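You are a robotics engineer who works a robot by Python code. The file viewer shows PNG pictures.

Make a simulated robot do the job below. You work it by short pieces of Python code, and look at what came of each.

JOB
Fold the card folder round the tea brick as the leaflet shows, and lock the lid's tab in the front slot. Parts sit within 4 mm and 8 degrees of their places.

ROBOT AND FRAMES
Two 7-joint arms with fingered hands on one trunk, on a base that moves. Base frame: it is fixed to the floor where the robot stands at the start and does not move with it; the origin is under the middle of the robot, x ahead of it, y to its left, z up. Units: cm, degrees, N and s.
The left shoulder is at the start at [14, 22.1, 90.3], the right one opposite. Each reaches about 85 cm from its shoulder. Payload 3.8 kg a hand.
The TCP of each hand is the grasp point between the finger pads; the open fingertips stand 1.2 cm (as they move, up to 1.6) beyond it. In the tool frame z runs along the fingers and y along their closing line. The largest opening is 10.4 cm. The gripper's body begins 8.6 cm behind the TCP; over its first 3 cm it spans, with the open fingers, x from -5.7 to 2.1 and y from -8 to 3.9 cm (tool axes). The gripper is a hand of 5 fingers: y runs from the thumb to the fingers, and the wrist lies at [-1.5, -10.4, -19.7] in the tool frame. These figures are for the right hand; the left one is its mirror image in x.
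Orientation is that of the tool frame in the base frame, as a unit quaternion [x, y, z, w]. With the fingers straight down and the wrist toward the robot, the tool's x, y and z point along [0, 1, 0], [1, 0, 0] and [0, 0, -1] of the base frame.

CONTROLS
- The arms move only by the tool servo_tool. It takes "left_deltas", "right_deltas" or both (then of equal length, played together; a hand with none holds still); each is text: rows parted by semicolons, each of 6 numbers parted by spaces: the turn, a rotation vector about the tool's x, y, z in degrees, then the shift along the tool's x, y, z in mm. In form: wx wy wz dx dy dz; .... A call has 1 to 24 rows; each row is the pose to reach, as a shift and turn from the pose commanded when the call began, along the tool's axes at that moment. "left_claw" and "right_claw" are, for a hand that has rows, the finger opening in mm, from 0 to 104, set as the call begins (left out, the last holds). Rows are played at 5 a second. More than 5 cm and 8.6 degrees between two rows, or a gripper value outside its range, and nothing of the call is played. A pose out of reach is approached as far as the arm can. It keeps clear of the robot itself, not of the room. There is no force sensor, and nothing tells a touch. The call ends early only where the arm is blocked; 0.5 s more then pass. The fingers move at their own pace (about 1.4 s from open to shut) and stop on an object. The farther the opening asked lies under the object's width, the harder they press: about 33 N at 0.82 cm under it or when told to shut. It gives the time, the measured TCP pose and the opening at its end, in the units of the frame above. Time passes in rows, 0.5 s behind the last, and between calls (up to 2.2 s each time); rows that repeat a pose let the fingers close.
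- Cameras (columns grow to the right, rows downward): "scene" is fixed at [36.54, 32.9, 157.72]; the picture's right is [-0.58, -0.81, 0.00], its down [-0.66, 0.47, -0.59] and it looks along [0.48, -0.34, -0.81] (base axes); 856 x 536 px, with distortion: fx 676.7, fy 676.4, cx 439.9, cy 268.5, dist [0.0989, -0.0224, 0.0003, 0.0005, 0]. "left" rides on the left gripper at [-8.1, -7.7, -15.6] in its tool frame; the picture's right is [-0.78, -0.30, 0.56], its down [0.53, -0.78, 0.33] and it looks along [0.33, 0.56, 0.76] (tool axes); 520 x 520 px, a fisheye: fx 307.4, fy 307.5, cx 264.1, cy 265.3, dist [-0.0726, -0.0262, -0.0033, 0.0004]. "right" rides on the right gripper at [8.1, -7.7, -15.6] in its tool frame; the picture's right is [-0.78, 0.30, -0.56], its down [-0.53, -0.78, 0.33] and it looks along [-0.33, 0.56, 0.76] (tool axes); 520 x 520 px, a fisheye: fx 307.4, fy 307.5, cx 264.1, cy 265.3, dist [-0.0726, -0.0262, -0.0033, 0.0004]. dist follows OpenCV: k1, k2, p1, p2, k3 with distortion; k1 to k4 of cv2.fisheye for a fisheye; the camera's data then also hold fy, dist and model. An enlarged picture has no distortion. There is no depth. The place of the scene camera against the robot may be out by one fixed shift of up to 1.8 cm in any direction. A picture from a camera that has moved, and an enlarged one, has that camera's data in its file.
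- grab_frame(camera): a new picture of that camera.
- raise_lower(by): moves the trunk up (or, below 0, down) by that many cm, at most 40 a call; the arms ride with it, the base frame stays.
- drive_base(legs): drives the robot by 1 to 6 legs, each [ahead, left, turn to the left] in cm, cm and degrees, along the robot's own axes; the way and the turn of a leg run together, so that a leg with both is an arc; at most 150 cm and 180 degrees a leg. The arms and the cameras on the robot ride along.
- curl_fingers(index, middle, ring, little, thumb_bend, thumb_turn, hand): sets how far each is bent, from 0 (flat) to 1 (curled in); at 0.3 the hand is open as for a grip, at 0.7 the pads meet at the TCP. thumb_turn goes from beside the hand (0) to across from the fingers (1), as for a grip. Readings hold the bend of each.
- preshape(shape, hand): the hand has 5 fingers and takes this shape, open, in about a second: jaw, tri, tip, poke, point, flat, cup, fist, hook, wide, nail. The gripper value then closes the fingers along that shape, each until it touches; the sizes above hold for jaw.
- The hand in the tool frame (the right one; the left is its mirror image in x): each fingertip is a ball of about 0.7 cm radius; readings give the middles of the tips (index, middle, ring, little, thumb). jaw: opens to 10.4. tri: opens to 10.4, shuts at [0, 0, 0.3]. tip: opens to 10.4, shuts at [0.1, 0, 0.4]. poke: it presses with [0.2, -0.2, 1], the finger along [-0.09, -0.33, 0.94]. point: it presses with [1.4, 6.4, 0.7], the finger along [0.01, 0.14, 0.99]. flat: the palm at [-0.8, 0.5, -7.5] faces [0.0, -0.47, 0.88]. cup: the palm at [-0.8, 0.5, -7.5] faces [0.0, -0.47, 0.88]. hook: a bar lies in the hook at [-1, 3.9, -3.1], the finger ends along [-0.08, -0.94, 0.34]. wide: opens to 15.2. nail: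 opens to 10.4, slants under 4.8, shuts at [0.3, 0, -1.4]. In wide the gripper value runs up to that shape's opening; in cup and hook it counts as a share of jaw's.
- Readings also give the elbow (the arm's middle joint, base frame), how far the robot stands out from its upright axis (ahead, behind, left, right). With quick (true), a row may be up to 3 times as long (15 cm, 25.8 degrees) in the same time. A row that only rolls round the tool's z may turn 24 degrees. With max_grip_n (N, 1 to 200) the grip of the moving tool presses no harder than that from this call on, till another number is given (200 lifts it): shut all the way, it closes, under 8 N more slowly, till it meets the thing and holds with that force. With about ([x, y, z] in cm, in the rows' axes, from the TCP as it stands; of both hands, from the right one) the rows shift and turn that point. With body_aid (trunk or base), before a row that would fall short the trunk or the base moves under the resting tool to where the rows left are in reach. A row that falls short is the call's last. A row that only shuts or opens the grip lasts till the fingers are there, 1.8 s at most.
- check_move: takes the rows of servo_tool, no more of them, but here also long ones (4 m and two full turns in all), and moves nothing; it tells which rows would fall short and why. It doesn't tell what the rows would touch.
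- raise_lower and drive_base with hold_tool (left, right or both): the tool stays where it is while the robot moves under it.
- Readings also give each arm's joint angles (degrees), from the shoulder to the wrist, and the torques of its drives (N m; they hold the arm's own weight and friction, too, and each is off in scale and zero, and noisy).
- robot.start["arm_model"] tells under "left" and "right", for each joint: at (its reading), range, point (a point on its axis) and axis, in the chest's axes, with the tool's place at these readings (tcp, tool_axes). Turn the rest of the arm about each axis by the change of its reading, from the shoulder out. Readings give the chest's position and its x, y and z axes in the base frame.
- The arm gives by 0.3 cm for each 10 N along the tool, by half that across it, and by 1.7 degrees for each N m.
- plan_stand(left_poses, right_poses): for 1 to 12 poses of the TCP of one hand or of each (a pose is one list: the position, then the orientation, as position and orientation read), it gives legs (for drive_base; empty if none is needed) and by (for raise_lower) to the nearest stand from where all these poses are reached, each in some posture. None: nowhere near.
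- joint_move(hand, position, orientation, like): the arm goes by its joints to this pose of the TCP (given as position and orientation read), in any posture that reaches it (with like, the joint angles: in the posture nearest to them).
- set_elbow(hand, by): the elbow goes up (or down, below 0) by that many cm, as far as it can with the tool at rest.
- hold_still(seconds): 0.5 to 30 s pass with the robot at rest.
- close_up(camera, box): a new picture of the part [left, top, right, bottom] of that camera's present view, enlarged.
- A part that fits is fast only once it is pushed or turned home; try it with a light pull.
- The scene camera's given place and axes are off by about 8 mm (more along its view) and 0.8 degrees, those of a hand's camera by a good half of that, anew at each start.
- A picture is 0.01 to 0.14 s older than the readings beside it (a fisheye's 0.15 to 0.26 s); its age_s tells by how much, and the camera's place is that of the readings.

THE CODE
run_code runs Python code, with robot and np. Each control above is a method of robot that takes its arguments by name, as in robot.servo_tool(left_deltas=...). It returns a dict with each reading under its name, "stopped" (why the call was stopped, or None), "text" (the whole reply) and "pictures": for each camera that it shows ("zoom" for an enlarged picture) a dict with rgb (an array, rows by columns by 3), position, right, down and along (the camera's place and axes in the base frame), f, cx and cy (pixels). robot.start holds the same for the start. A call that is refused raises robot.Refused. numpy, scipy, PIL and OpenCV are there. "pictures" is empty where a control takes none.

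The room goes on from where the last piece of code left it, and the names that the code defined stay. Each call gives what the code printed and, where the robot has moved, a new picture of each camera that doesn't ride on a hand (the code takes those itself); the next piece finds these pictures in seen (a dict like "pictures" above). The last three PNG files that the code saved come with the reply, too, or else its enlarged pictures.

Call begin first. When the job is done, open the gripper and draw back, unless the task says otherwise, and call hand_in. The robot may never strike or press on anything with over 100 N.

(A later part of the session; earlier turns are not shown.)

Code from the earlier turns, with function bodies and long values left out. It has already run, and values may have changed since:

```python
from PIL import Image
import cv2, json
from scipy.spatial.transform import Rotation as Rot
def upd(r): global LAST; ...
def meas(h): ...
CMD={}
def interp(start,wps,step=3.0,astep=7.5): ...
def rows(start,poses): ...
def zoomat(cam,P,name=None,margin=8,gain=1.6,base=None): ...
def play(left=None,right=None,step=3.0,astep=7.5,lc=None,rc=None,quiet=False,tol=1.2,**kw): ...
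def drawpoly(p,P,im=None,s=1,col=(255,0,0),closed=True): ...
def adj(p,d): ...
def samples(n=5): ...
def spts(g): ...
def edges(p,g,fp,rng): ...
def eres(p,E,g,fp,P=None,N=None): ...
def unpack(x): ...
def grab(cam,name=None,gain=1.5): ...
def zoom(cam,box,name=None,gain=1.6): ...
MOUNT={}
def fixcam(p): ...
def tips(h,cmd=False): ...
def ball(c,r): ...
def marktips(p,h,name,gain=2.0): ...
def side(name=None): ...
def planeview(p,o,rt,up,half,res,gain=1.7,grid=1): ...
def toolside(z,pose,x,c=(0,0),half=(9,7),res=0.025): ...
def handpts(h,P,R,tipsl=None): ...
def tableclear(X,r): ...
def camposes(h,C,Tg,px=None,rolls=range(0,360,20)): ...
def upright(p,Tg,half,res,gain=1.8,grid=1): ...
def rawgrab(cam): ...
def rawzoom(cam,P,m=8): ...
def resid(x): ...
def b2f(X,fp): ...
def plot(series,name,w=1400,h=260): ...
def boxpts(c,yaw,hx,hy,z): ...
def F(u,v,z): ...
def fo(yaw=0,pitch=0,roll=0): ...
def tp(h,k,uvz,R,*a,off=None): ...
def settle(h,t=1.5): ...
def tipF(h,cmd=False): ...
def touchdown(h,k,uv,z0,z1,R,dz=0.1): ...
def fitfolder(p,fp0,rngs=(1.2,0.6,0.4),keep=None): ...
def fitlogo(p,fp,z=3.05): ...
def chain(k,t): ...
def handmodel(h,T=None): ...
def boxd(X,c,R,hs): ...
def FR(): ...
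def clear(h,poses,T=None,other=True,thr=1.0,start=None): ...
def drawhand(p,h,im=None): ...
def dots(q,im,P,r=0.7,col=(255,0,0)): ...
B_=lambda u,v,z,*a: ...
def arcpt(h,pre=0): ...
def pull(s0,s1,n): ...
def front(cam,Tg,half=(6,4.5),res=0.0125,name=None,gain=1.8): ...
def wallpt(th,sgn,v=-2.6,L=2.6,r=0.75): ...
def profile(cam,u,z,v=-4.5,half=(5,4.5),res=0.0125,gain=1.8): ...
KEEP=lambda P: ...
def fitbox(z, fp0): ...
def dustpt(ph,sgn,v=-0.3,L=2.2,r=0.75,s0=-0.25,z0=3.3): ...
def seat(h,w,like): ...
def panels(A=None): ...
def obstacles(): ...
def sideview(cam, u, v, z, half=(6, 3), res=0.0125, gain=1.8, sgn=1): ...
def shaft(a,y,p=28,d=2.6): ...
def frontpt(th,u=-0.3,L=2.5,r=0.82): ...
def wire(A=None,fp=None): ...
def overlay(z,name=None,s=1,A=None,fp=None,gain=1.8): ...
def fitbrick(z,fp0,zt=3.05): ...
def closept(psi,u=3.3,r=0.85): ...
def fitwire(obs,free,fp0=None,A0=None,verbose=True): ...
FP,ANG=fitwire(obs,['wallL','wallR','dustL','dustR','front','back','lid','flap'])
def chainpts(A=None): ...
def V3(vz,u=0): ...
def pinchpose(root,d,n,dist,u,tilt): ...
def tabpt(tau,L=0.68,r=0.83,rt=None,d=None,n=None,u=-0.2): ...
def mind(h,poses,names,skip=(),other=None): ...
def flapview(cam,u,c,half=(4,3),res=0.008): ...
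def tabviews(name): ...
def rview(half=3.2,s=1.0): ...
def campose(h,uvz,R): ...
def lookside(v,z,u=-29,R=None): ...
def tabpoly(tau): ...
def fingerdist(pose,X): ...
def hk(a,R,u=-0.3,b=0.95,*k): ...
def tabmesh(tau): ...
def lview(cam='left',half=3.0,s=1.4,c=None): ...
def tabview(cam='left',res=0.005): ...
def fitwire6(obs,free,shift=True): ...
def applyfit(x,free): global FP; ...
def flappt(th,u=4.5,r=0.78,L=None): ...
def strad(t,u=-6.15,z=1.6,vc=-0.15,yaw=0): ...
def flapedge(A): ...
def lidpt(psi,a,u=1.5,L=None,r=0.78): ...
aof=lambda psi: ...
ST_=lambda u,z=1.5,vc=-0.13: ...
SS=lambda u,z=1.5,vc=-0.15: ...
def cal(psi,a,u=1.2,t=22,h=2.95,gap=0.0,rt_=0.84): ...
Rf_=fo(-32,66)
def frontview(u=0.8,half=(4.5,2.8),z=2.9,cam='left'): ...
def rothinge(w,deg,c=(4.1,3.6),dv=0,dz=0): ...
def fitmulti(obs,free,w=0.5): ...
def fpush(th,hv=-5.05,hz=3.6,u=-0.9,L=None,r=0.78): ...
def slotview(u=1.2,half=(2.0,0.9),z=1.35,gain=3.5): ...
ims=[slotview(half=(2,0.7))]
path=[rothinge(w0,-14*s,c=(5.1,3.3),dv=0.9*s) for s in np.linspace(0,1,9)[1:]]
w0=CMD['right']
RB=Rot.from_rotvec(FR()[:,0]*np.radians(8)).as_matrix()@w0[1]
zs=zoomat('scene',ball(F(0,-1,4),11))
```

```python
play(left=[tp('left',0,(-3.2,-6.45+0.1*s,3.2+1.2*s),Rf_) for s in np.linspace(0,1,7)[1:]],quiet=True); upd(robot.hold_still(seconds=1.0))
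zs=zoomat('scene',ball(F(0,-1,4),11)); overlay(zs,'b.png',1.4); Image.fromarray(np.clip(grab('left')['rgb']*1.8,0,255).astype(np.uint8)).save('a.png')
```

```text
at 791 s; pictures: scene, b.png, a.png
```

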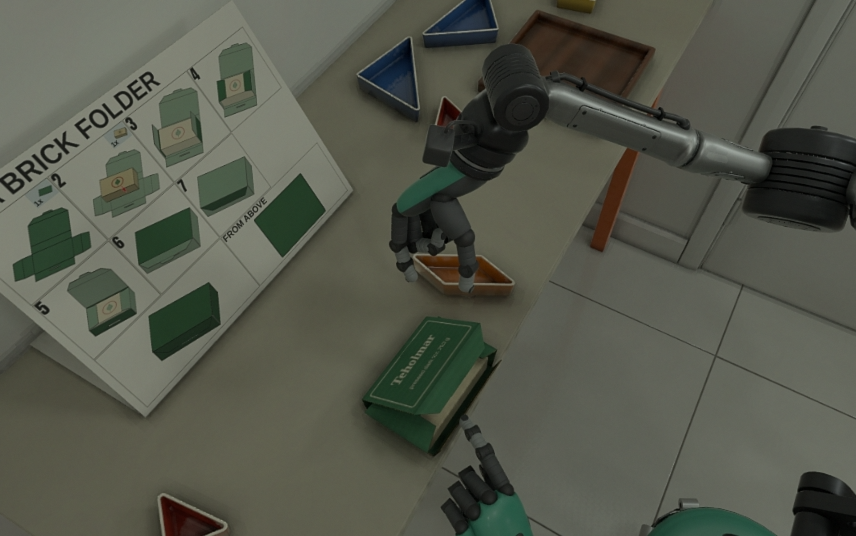

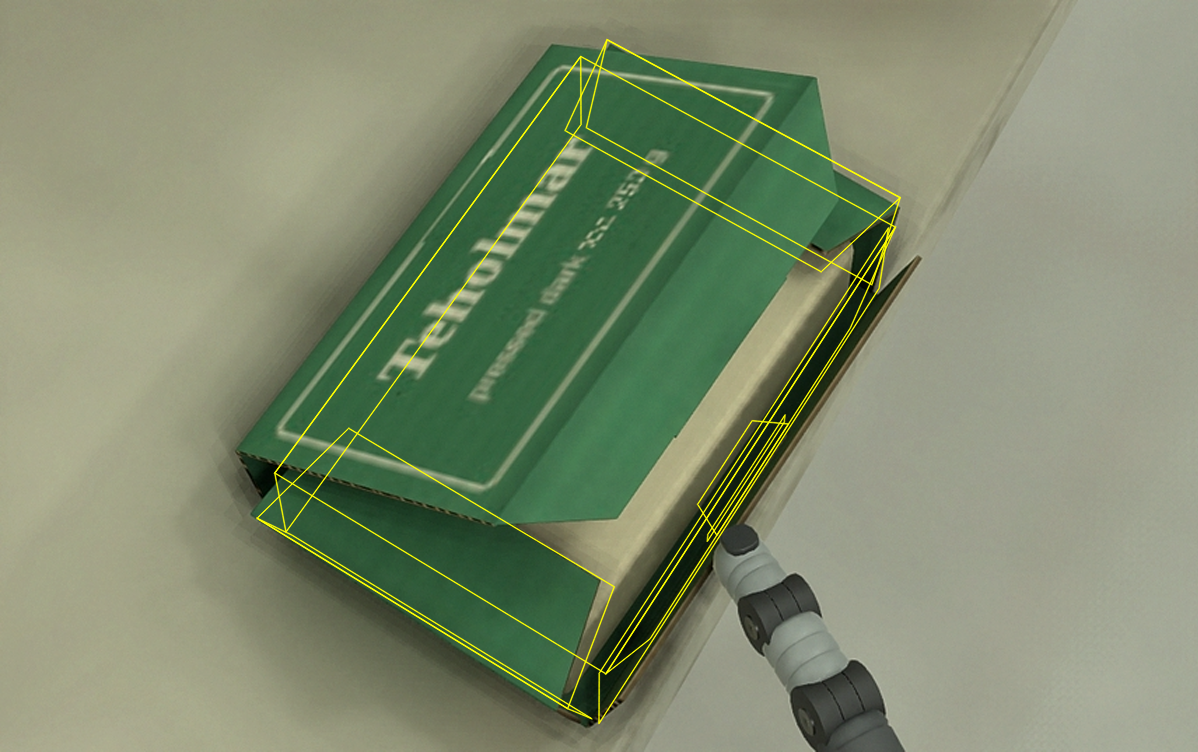

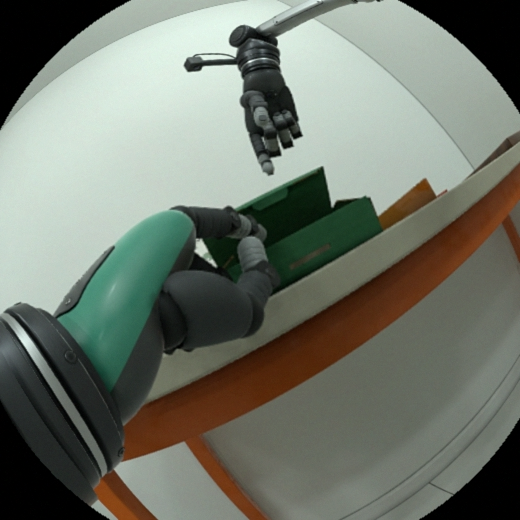

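```python
ANG.update(back=71,lid=72,flap=70,front=74,wall=70,dust=80,wallL=72,wallR=70,dustL=81,dustR=81)
Rb=fo(-45,25)
path=[tp('left',0,(-4,-9,6),Rf_),tp('left',0,(-10,-9,12),fo(-42,45)),tp('left',0,(-13,-9,15),Rb)]; clear('left',path); play(left=path)
C=chainpts(); root=C['flap'][0]; d,n=C['lid'][1:]; Pl,Rl=pinchpose(root,d,n,-2.2,5.7,58)
pre=(Pl-Rl[:,2]*7+np.array([0,0,4.]),Rl); clear('right',[pre],thr=2)
seq=interp(CMD['right'],[pre],6,15); print(robot.check_move(right_deltas=rows(CMD['right'],seq))['text'])
play(right=[pre],rc=32); settle('right',0.8); settle('left',0.5)
def three(c=(0,-1,5),r=(11,9,9)):
    out=[]
    for cam,s,nm,rr in zip(('scene','left','right'),(1.6,2,2),'abc',r):
        z=zoomat(cam,ball(F(*c),rr)); out.append(z); Image.fromarray(cv2.resize(np.clip(z['rgb']*2.1,0,255).astype(np.uint8),None,fx=s,fy=s,interpolation=cv2.INTER_CUBIC)).save(nm+'.png')
    return out
zs,zl,zr=three()
```

```text
left clearance {}
left T [54.71  0.79 90.25] err [ 0.04 -0.02 -0.07] rot [ 0.21  0.02 -0.07] open 0.02 q [ 31.  86. -43. 122. 111. -17. -39.]
right clearance {}
every row is in reach
right fingertips at the last pose, as now bent (base frame): [[70.9, -0.4, 94.7], [69.0, -6.3, 92.7], [70.1, -7.6, 91.9], [71.0, -8.5, 91.4], [66.8, -2.1, 88.9]]
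right T [ 62.18 -29.56  91.8 ] err [-0.07 -0.   -0.17] rot [ 0.18  0.07 -0.04] open 3.18 q [  7.  19.  -6. 102. 121. -32. -65.]
right [ 0.14  2.21  0.41 -0.91 -0.46 -4.72 -2.54 -0.74 -5.57 -3.62 -0.8  -6.25  0.08 -2.38  0.31]
left [-1.44  6.32  0.06  0.87 -0.68 -5.78  2.51 -0.97 -6.23  3.73 -0.95 -6.81 -1.75  3.1  -2.74]
at 798 s; pictures: scene, a.png, b.png, c.png
```

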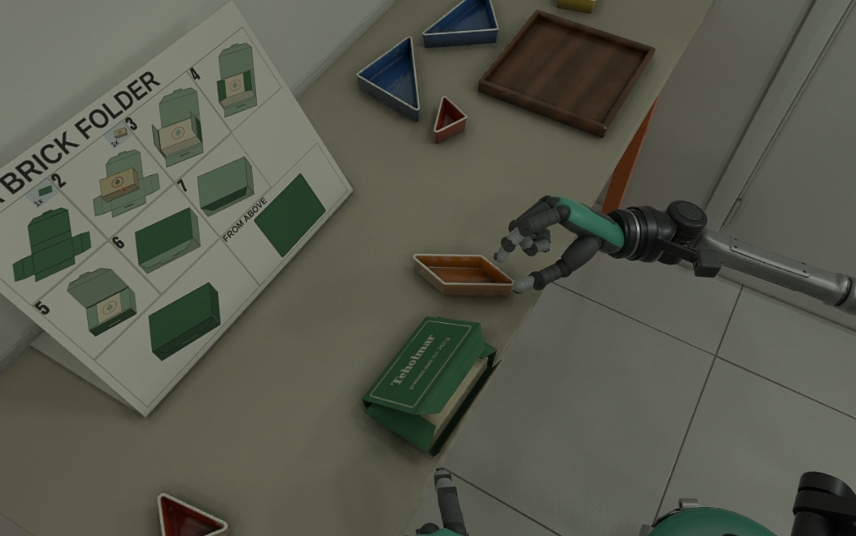

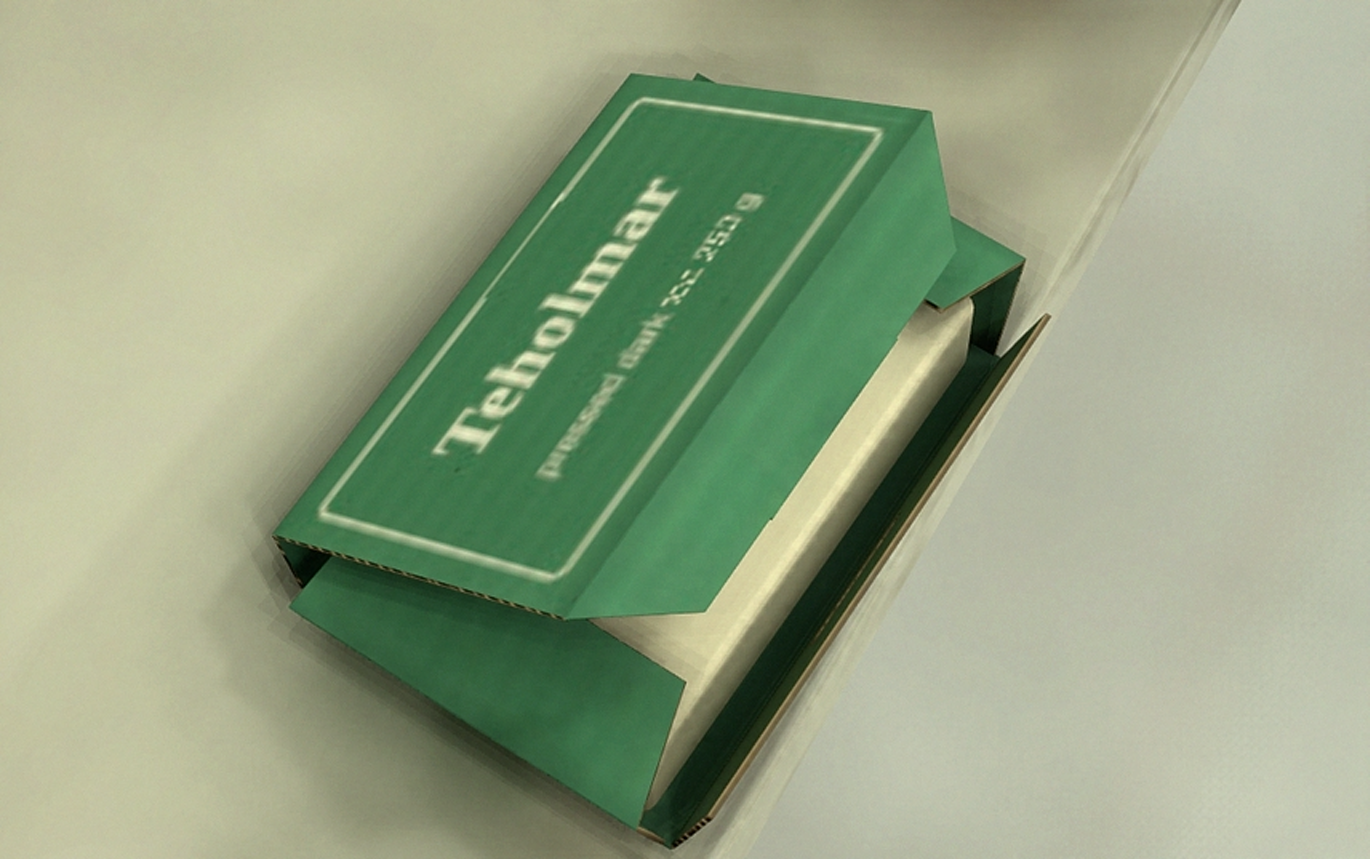

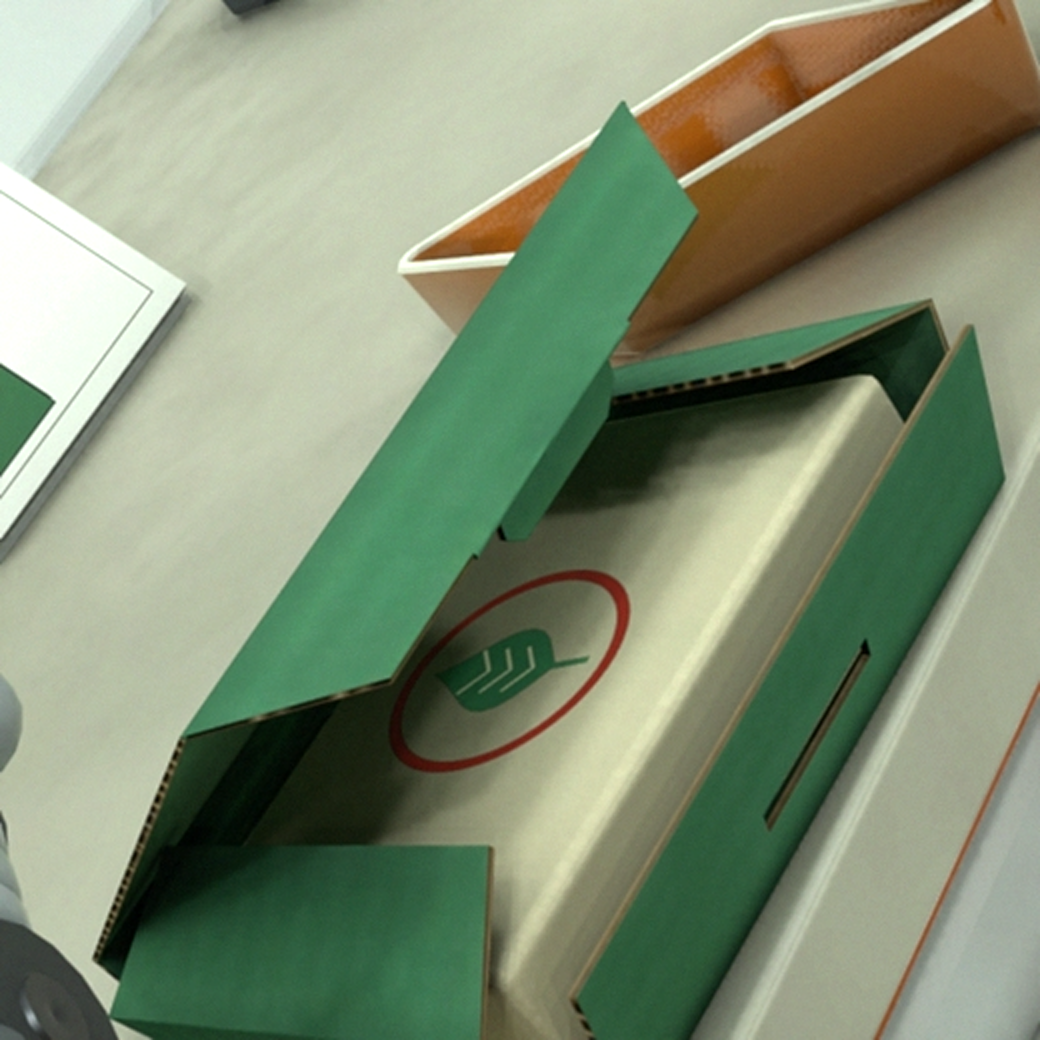

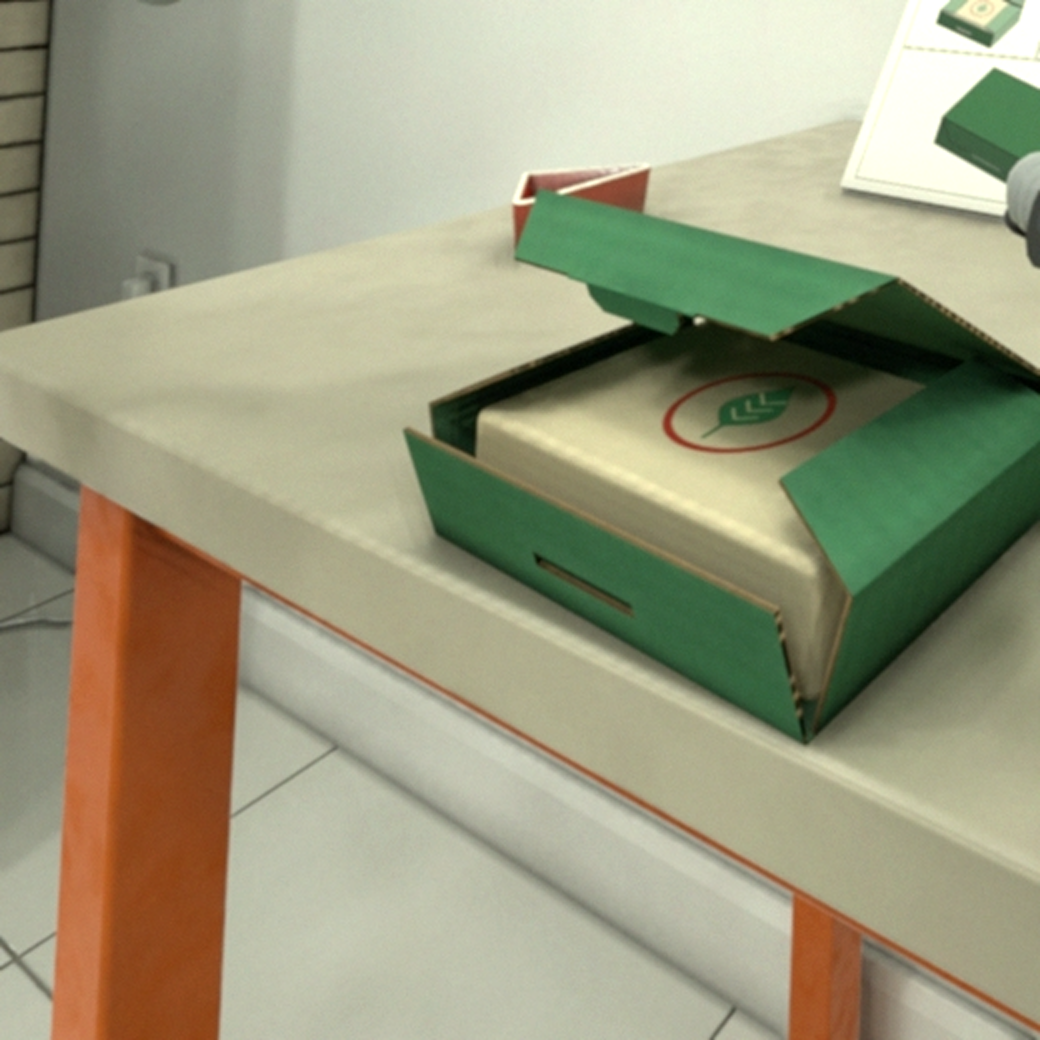

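```python
Ls=[(('lid',0),(274,536)),(('lid',1),(566,619)),(('lid',2),(931,112)),(('lid',3),(631,74)),(('flap',1),(705,611)),(('flap',2),(956,249)),(('wL',2),(290,606)),(('wL',1),(639,827)),(('dL',1),(686,682)),(('wR',1),(1025,260)),(('dR',1),(942,309)),(('wR',2),(697,73)),(('front',2),(1048,315)),(('front',1),(710,819)),(('front',0),(672,848))]
Ll=[(('lid',0),(97,957)),(('lid',1),(184,738)),(('lid',2),(622,101)),(('flap',1),(391,681)),(('flap',2),(697,211)),(('front',1),(574,1001)),(('front',2),(971,325)),(('front',3),(1005,479)),(('dL',1),(491,848)),(('wR',1),(931,301)),(('dR',1),(790,366)),(('wL',2),(113,1016))]
Lr=[(('front',0),(437,532)),(('front',1),(406,429)),(('front',2),(776,612)),(('front',3),(806,742)),(('wR',1),(850,595)),(('dR',1),(782,482)),(('wL',1),(431,404)),(('flap',1),(516,257)),(('flap',2),(774,337)),(('lid',2),(897,279)),(('lid',1),(539,192))]
fr=['wallL','dustL','wallR','dustR','front','back','lid','flap']
fp,A=fitmulti([(zs,1.6,Ls),(zl,2,Ll),(zr,2,Lr)],fr); FP=fp.copy(); ANG.update(A); ANG.update(wall=ANG['wallR'],dust=ANG['dustR'])
fpl,Al=fitwire([(zl,2,Ll)],fr,verbose=False); fitlogo(zl,fpl)
C=chainpts(); root=C['flap'][0]; d,n=C['lid'][1:]; print(root,d)
for tilt in(50,56,62):
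  for dist in(-1.9,-2.3):
    Pl,Rl=pinchpose(root,d,n,dist,5.7,tilt); print(tilt,dist,end=' '); clear('right',[(Pl,Rl)],start=(Pl-Rl[:,2]*3+FR()[:,0]*1.5,Rl),thr=1.0)
```

```text
dF [-0.09  0.06] dyaw -1.1 {'wallL': 72.2, 'dustL': 80.7, 'wallR': 73.5, 'dustR': 81.0, 'front': 73.8, 'back': 74.0, 'lid': 70.8, 'flap': 65.5} cams [ 0.03  0.02  0.03  0.08 -0.05  0.08 -0.13  0.02 -0.07] res [0.01 0.03 0.04 0.04 0.04 0.03 0.01 0.03 0.02 0.02 0.02 0.03 0.03 0.04 0.03 0.08 0.01 0.   0.04 0.03 0.05 0.03 0.04 0.02 0.03 0.04 0.01 0.03 0.02 0.01 0.02
 0.05 0.05 0.03 0.03 0.07 0.01 0.08]
logo [0.15 0.23 2.2 ] 2991
[-2.24  8.86] [-0.82  0.58]
50 -1.9 right clearance {('dustR', 't2'): 0.57, ('dustR', 't3'): 0.76, ('dustR', 't3T'): 0.74}
50 -2.3 right clearance {('dustR', 't2'): 0.36, ('dustR', 't3'): 0.55, ('dustR', 't3T'): 0.53}
56 -1.9 right clearance {('dustR', 't2'): 0.57, ('dustR', 't3'): 0.76, ('dustR', 't3T'): 0.73}
56 -2.3 right clearance {('dustR', 't2'): 0.36, ('dustR', 't3'): 0.55, ('dustR', 't3T'): 0.53}
62 -1.9 right clearance {('dustR', 't2'): 0.56, ('dustR', 't3'): 0.75, ('dustR', 't3T'): 0.73}
62 -2.3 right clearance {('dustR', 't2'): 0.35, ('dustR', 't3'): 0.55, ('dustR', 't3T'): 0.52}
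at 798 s; pictures: none, as the robot has not moved
```

```python
Ll2=Ll+[(('tab',1),(521,541)),(('tab',2),(608,417))]; Lr2=Lr+[(('tab',1),(607,311)),(('tab',2),(672,333))]
fp_,A_=fitmulti([(zs,1.6,Ls),(zl,2,Ll2),(zr,2,Lr2)],fr+['tab'])
Pl,Rl=pinchpose(root,d,n,-2.0,5.7,58); Pl=Pl-V3(n)*0.3
path=[(Pl-Rl[:,2]*3+FR()[:,0]*1.5,Rl),(Pl,Rl,0.8)]; clear('right',path); play(right=path); settle('right',0.5)
play(right=[CMD['right']],rc=0); settle('right',0.8); print(tipF('right')[[0,4]])
zs,zl,zr=three()
```

```text
dF [-0.  0.] dyaw -0.0 {'wallL': 72.3, 'dustL': 80.7, 'wallR': 73.5, 'dustR': 81.0, 'front': 73.8, 'back': 74.0, 'lid': 70.8, 'flap': 65.9, 'tab': 78.5} cams [ 0.03  0.03  0.03  0.08 -0.05  0.08 -0.13  0.03 -0.07] res [0.01 0.03 0.04 0.04 0.05 0.04 0.01 0.03 0.02 0.02 0.02 0.03 0.03 0.04 0.03 0.08 0.01 0.01 0.03 0.04 0.04 0.03 0.04 0.02 0.04 0.04 0.01 0.06 0.05 0.03 0.02
 0.01 0.03 0.05 0.05 0.03 0.03 0.07 0.01 0.08 0.04 0.05]
right clearance {('dustR', 't2'): 0.74, ('dustR', 't3'): 0.93, ('dustR', 't3T'): 0.9}
right T [ 65.11 -23.52  85.91] err [ 0.    0.11 -0.07] rot [ 0.15 -0.01  0.31] open 3.18 q [ 12.   6.  -9.  85. 124. -36. -83.]
right [ 0.14  2.21  0.41 -0.91 -0.46 -4.72 -2.54 -0.74 -5.57 -3.62 -0.8  -6.25  0.08 -2.38  0.31]
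right T [ 65.1  -23.51  85.91] err [-0.    0.11 -0.07] rot [ 0.1  -0.01  0.16] open 0.01 q [ 12.   6.  -9.  85. 124. -36. -83.]
right [ 0.2   0.71  0.34 -0.85 -0.3  -5.56 -2.45 -0.71 -6.35 -3.6  -0.71 -6.84  0.11 -0.42  0.37]
[[ 5.6  -0.09  8.6 ]
 [ 5.62 -0.66  7.62]]
at 803 s; pictures: scene, a.png, b.png, c.png
```

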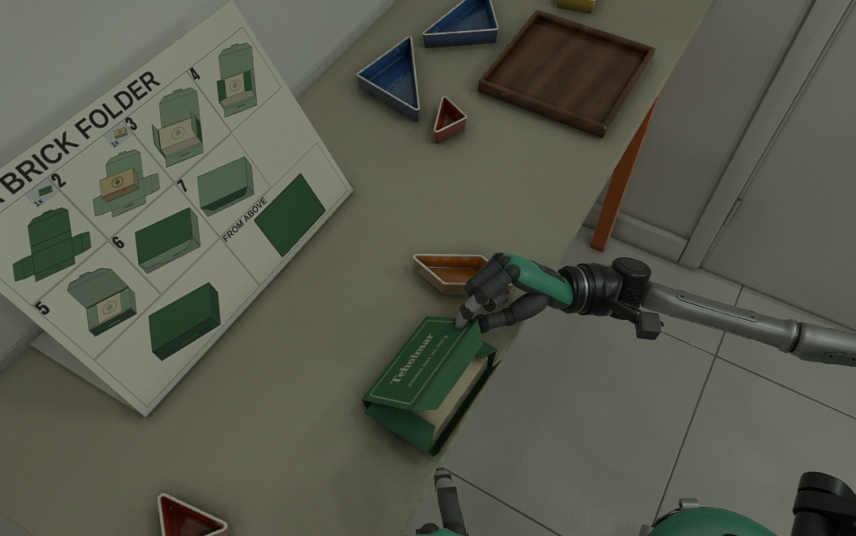

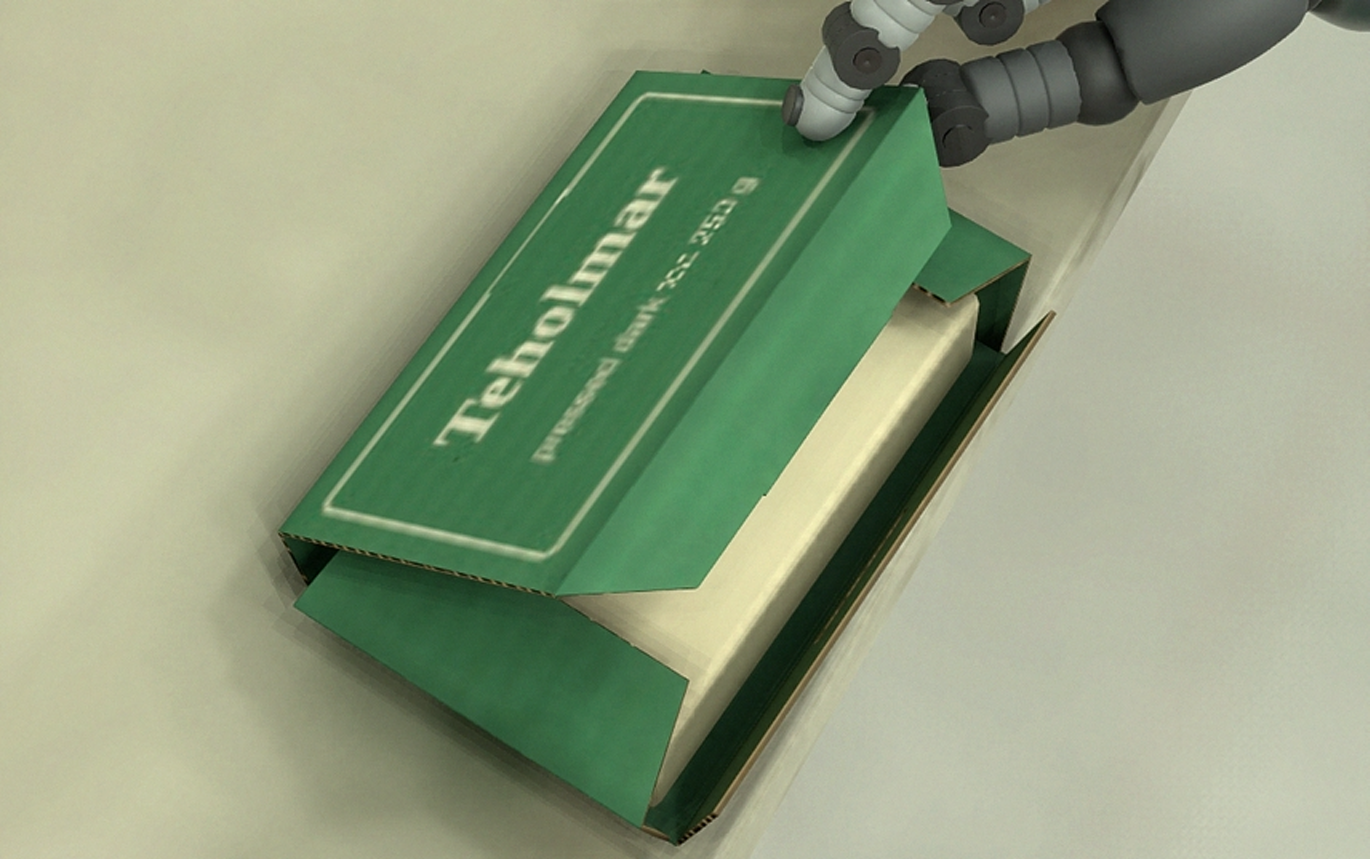

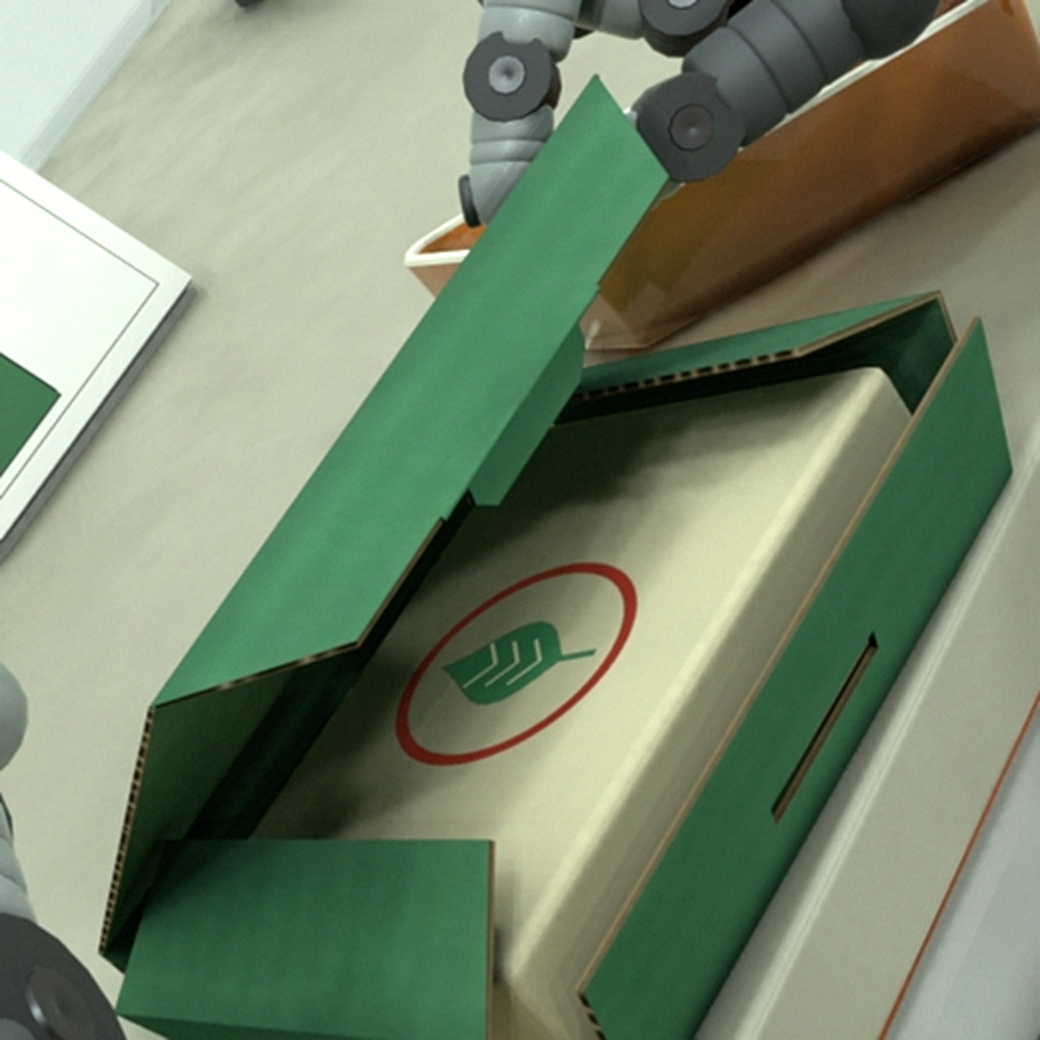

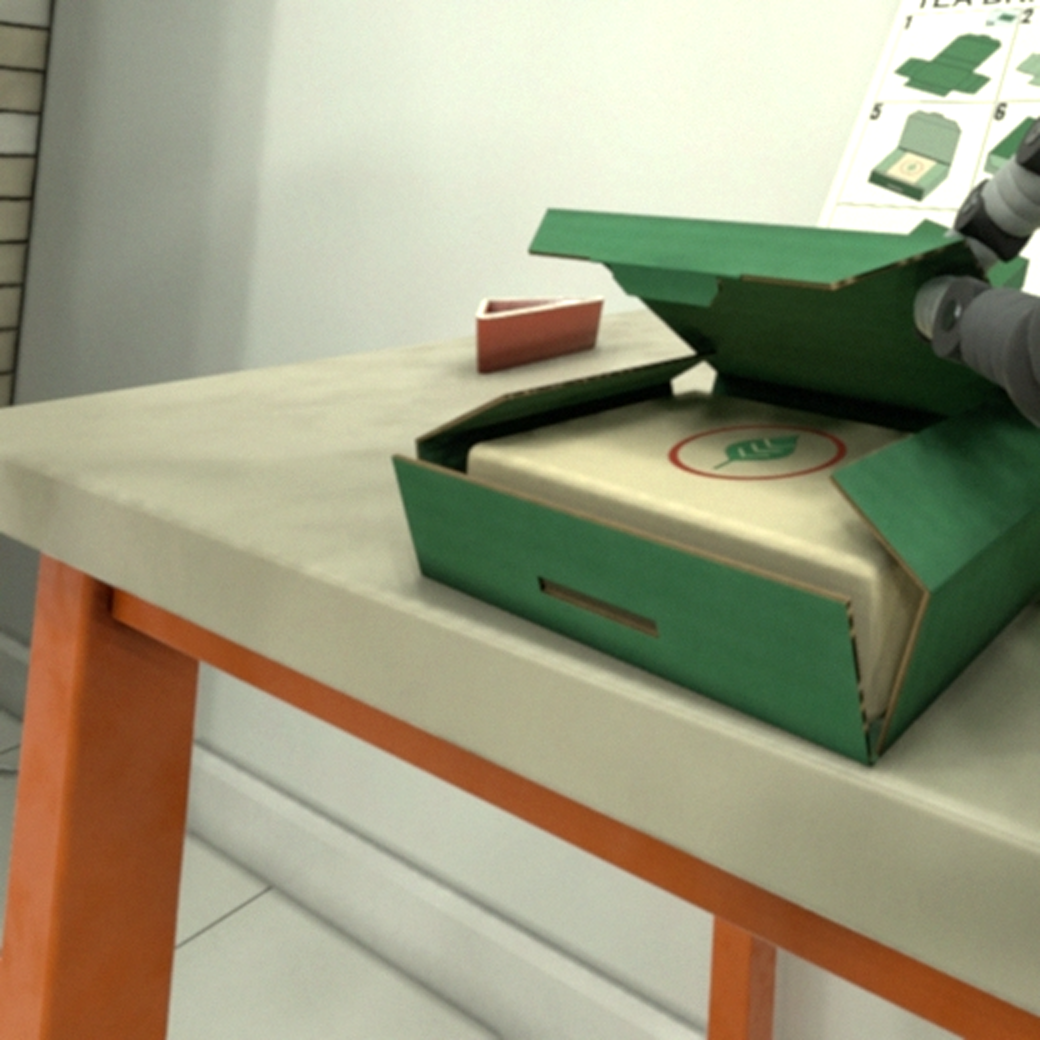

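```python
Ls=[(('lid',0),(279,532)),(('lid',1),(555,596)),(('lid',2),(922,87)),(('lid',3),(637,71)),(('flap',1),(697,587)),(('flap',2),(951,226)),(('wL',2),(295,604)),(('dL',1),(689,680)),(('wR',1),(1030,257)),(('front',2),(1053,312)),(('front',1),(714,816)),(('front',0),(677,845))]
Ll=[(('lid',0),(102,951)),(('lid',1),(153,707)),(('lid',2),(596,75)),(('flap',1),(358,643)),(('flap',2),(668,178)),(('front',1),(582,993)),(('front',2),(978,318)),(('front',3),(1013,471)),(('dL',1),(492,842)),(('wR',1),(939,293))]
Lr=[(('front',0),(423,574)),(('front',1),(394,456)),(('front',2),(847,601)),(('front',3),(872,765)),(('wR',1),(927,592)),(('wL',1),(418,442)),(('flap',1),(529,251)),(('flap',2),(833,286)),(('lid',2),(962,239)),(('lid',1),(548,210))]
fp,A=fitmulti([(zs,1.6,Ls),(zl,2,Ll),(zr,2,Lr)],['back','lid','flap']); FP=fp.copy(); ANG.update(A); ANG['tab']=78.5
C=chainpts(); rootF=C['flap'][0]; dL_,nL_=C['lid'][1:]; rt=C['tab'][0]; d,n=C['flap'][1:]; print(rootF,rt,d,n)
def tabview2(cam,res=0.005,u=1.6,gain=2.6):
    z=zoomat(cam,ball(F(u,*rt),2.4)); c=b2f(z['position'],FP)[0]; w=c[1:]-rt; w/=np.linalg.norm(w); e=np.array([w[1],-w[0]]); e*=np.sign(e[1])
    im=planeview(z,F(u,*rt),FR()[:,0],V3(e),(2.4,1.1),res,gain,grid=0.5)
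    print(cam,'tip depth px below root centre',{t:int(round(-((d*np.cos(np.radians(t))+n*np.sin(np.radians(t)))*0.8+(d*np.sin(np.radians(t))-n*np.cos(np.radians(t)))*0.075)@e/res)) for t in(80,90,100,110)}); return im
Rt_=fo(-35,70)
def tpush(tau,u=0.9,L=0.7,r=0.76):
    t=np.radians(tau); return (u,*(rt+d*(L*np.cos(t)+r*np.sin(t))+n*(L*np.sin(t)-r*np.cos(t))))
path=[tp('left',0,(-6,-9,11),fo(-40,50)),tp('left',0,(0,-6.5,7.5),Rt_),tp('left',0,np.array(tpush(78))+[0,-0.45,-0.1],Rt_,0.5)]; clear('left',path+[tp('left',0,tpush(108),Rt_)],thr=0.7)
play(left=path); settle('left',0.6)
Image.fromarray(np.vstack([tabview2('right'),tabview2('left')])).save('a.png')
```

```text
dF [0.01 0.01] dyaw -0.1 {'back': 74.2, 'lid': 66.7, 'flap': 65.7} cams [ 0.05  0.01  0.01  0.07 -0.04  0.08 -0.14  0.03 -0.04] res [0.01 0.04 0.03 0.03 0.05 0.02 0.04 0.02 0.01 0.02 0.04 0.01 0.05 0.01 0.02 0.02 0.03 0.02 0.02 0.05 0.09 0.04 0.01 0.02 0.05 0.05 0.03 0.03 0.03 0.04 0.05
 0.06]
[-1.87  9.36] [-3.85  8.37] [-0.89 -0.45] [ 0.45 -0.89]
left clearance {('flap', 'i3T'): 0.26, ('tab', 'i3T'): -0.4, ('front', 'm2'): 0.62, ('front', 'r2'): 0.19, ('front', 'l2'): 0.49, ('flap', 'i2'): 0.59, ('flap', 'i3'): 0.19, ('tab', 'i2'): 0.53, ('tab', 'i3'): -0.19}
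left T [ 60.26 -15.91  79.37] err [ 0.01 -0.24 -0.01] rot [-0.02 -0.02 -0.06] open 0.02 q [   1.    2.   -7.   85.  133.  -42. -130.]
left [-1.44  6.32  0.06  0.87 -0.68 -5.78  2.51 -0.97 -6.23  3.73 -0.95 -6.81 -1.75  3.1  -2.74]
right tip depth px below root centre {80: 151, 90: 139, 100: 122, 110: 102}
left tip depth px below root centre {80: 157, 90: 161, 100: 159, 110: 153}
at 806 s; pictures: scene, a.png
```

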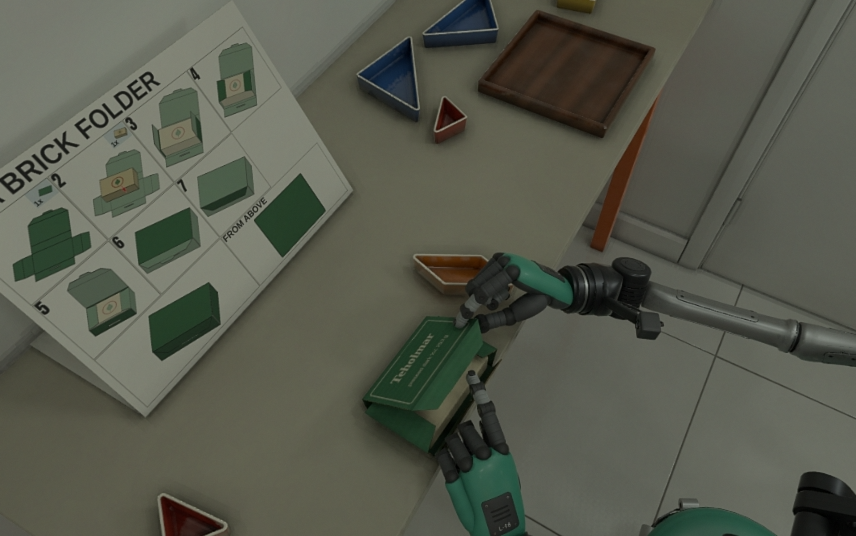

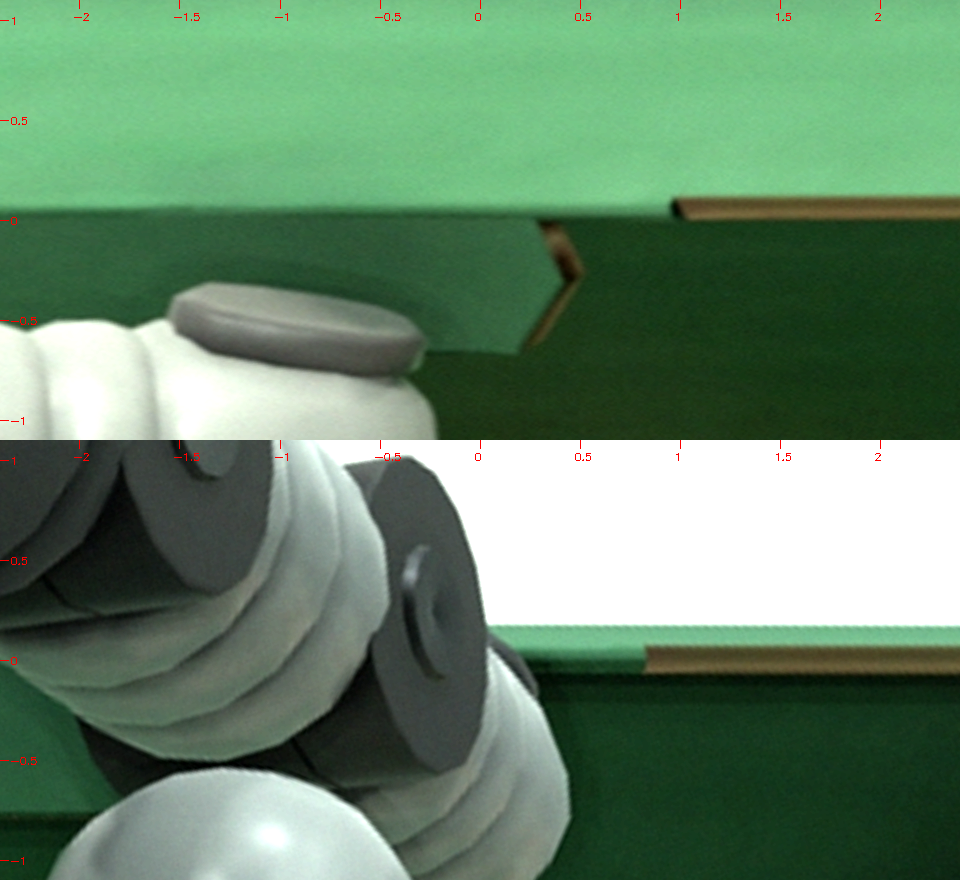

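```python
ims=[]
play(left=[tp('left',0,tpush(t,0.6),Rt_,0.25) for t in(78,86,94,102,110)],quiet=True); upd(robot.hold_still(seconds=0.7)); ims.append(tabview2('right'))
play(left=[tp('left',0,np.array(tpush(78,0.3))+[0,-0.45,-0.1],Rt_,0.3)],quiet=True); upd(robot.hold_still(seconds=0.7)); ims.append(tabview2('right'))
Image.fromarray(np.vstack(ims)).save('a.png'); zs=zoomat('scene',ball(F(0,-1,4),11)); overlay(zs,'b.png',1.4)
```

```text
right tip depth px below root centre {80: 151, 90: 139, 100: 122, 110: 102}
right tip depth px below root centre {80: 151, 90: 139, 100: 122, 110: 102}
at 811 s; pictures: scene, a.png, b.png
```

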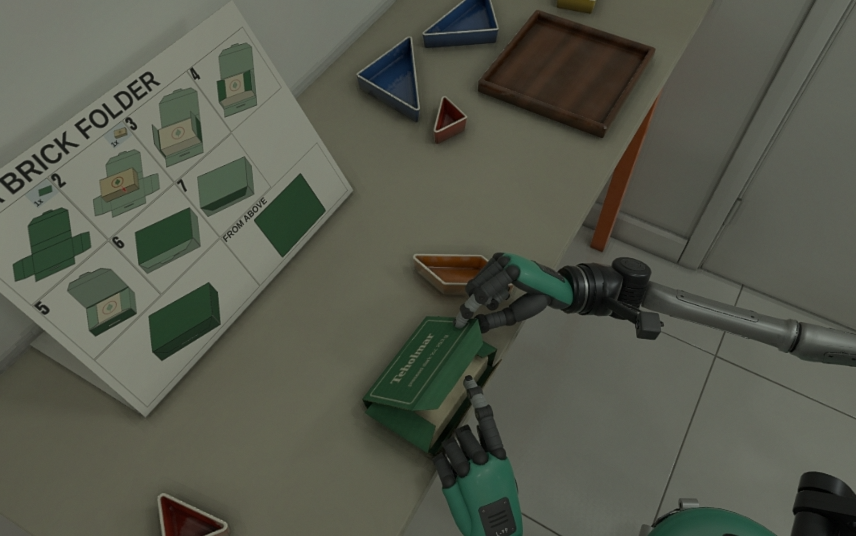

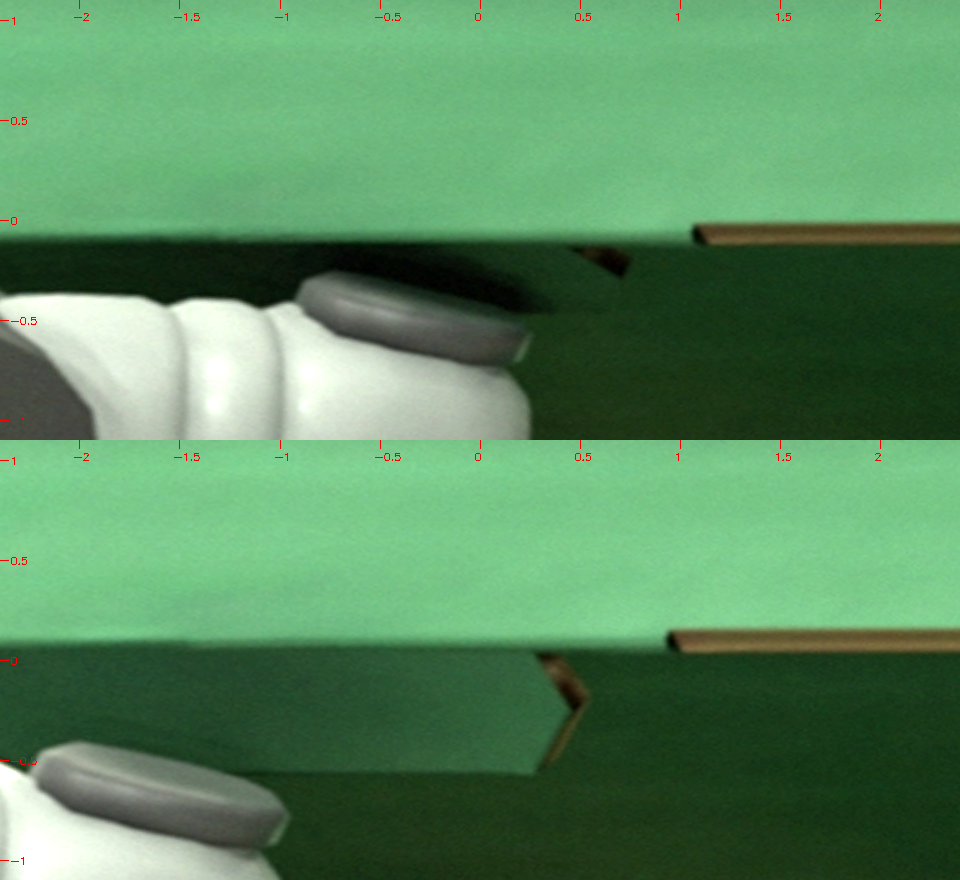

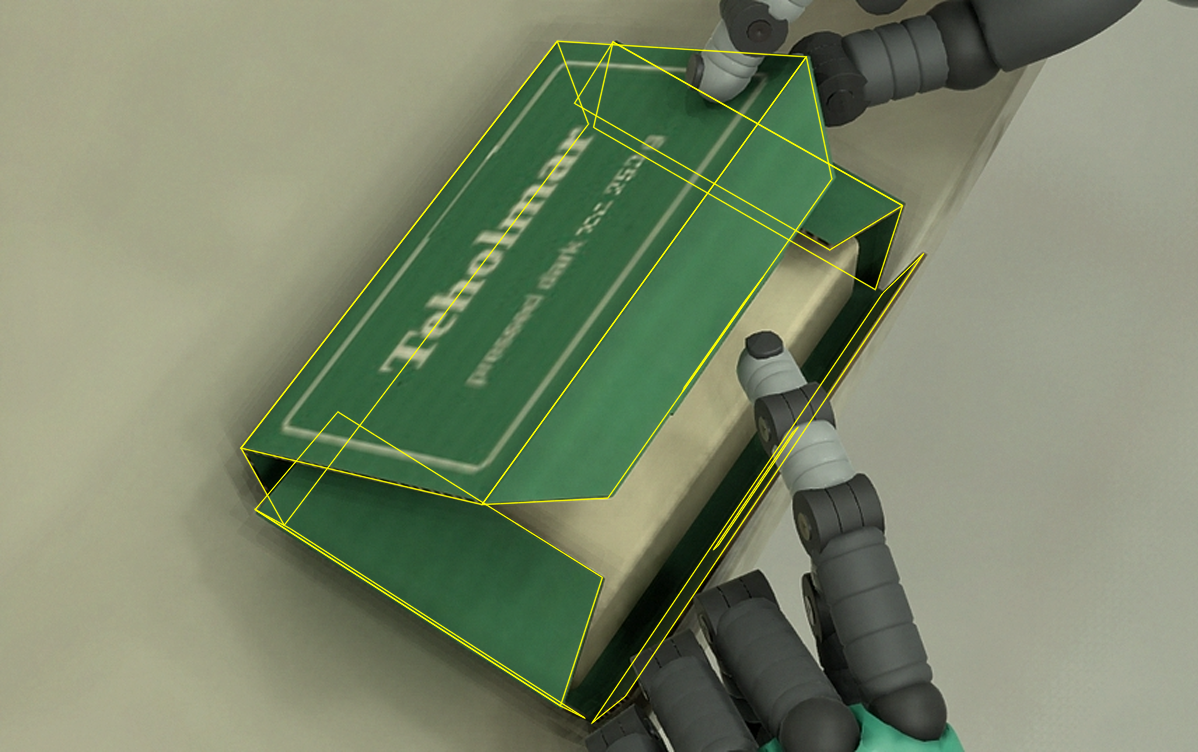

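```python
ANG['tab']=92
wS=lookside(-7,11,-26)
path=[tp('left',0,(-3,-9,10),Rt_),tp('left',0,(-10,-7,14),fo(-48,45)),(wS[0]+np.array([0,0,7.]),wS[1]),wS]; clear('left',path,thr=1.5)
play(left=path); upd(robot.hold_still(seconds=0.6))
a1=flapview('left',-1.5,rt+np.array([0.8,0.3]),half=(3,2.2),res=0.006); Image.fromarray(a1).save('a.png'); print(b2f(CMD['left'][0]+CMD['left'][1]@MOUNT['left'][0],FP))
```

```text
left clearance {('flap', 'i3'): 1.38, ('flap', 'i3T'): 1.14, ('tab', 'i3'): 1.32, ('tab', 'i3T'): 1.07}
left T [74.67 -0.15 79.22] err [ 0.02 -0.08 -0.02] rot [-0.08  0.01 -0.16] open 9.6 q [ 59.  26. -36.  34. 114. -63. -92.]
[[-26.  -7.  11.]]
at 815 s; pictures: scene, a.png
```

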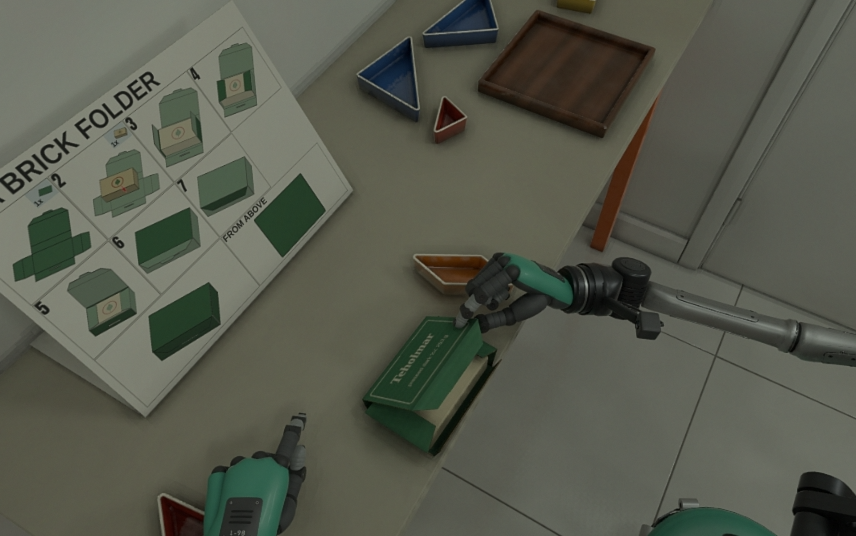

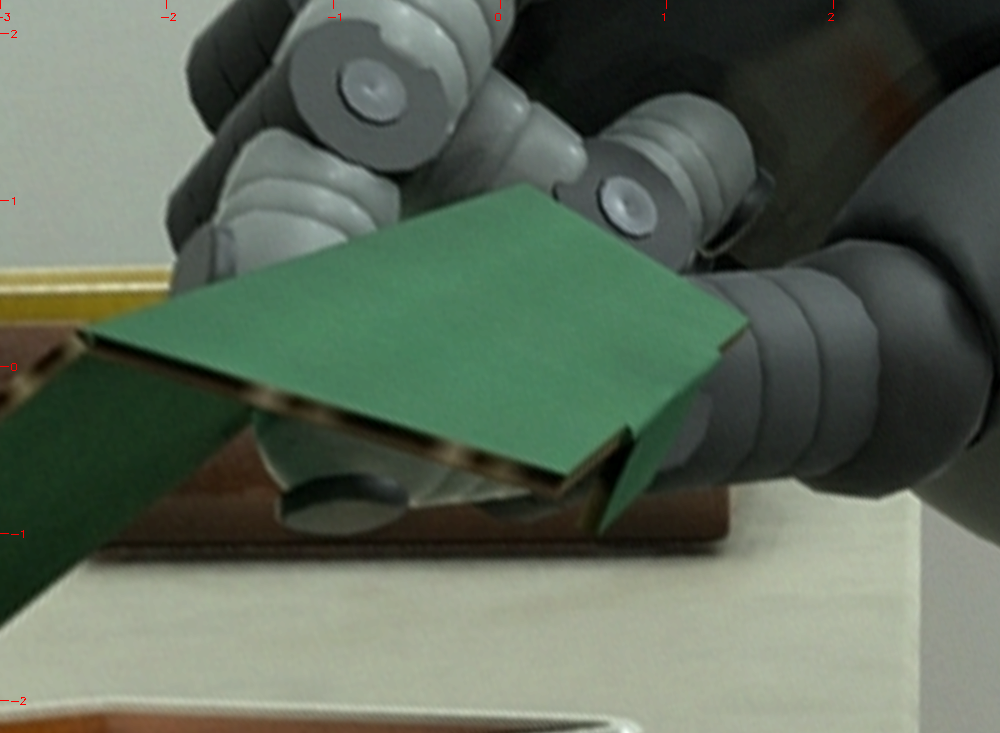

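```python
def unp(px,u0,c,half,res,up=-1.5,cam=None):
    cam=b2f(meas('left')[0]+meas('left')[1]@MOUNT['left'][0],FP)[0] if cam is None else cam
    a=np.array([c[0]-(px[0]*res-half[0]),c[1]+half[1]-px[1]*res]); return cam[1:]+(a-cam[1:])*(u0-cam[0])/(up-cam[0])
def ft(c,half,res,hl,hr,el,er,tl):
    H=[unp(hl,-6.79,c,half,res),unp(hr,6.79,c,half,res)]; E=[unp(el,-4.8,c,half,res),unp(er,4.8,c,half,res)]; Tt=unp(tl,-1.27,c,half,res)
    h=(H[0]*8.06+H[1]*5.52)/13.58; e=(E[0]*6.07+E[1]*3.53)/9.6; dd=(e-h)/np.linalg.norm(e-h); nn=np.array([-dd[1],dd[0]]); r=Tt-(e+0.075*nn)
    print(np.round(H,2),np.round(E,2),'flap dir',round(np.degrees(np.arctan2(dd[1],dd[0]))%360,1),'len',round(np.linalg.norm(e-h),2),'tab',round(np.degrees(np.arctan2(r@nn,r@dd)+np.arctan2(0.075,0.8)),1),'len',round(np.linalg.norm(r),2))
ft(rt+np.array([0.8,0.3]),(3,2.2),0.006,(82,328),(528,184),(567,473),(748,320),(601,533))
```

```text
[[-1.93  9.35]
 [-1.95  9.36]] [[-3.93  8.43]
 [-3.91  8.43]] flap dir 205.0 len 2.19 tab 90.6 len 0.77
at 815 s; pictures: none, as the robot has not moved
```

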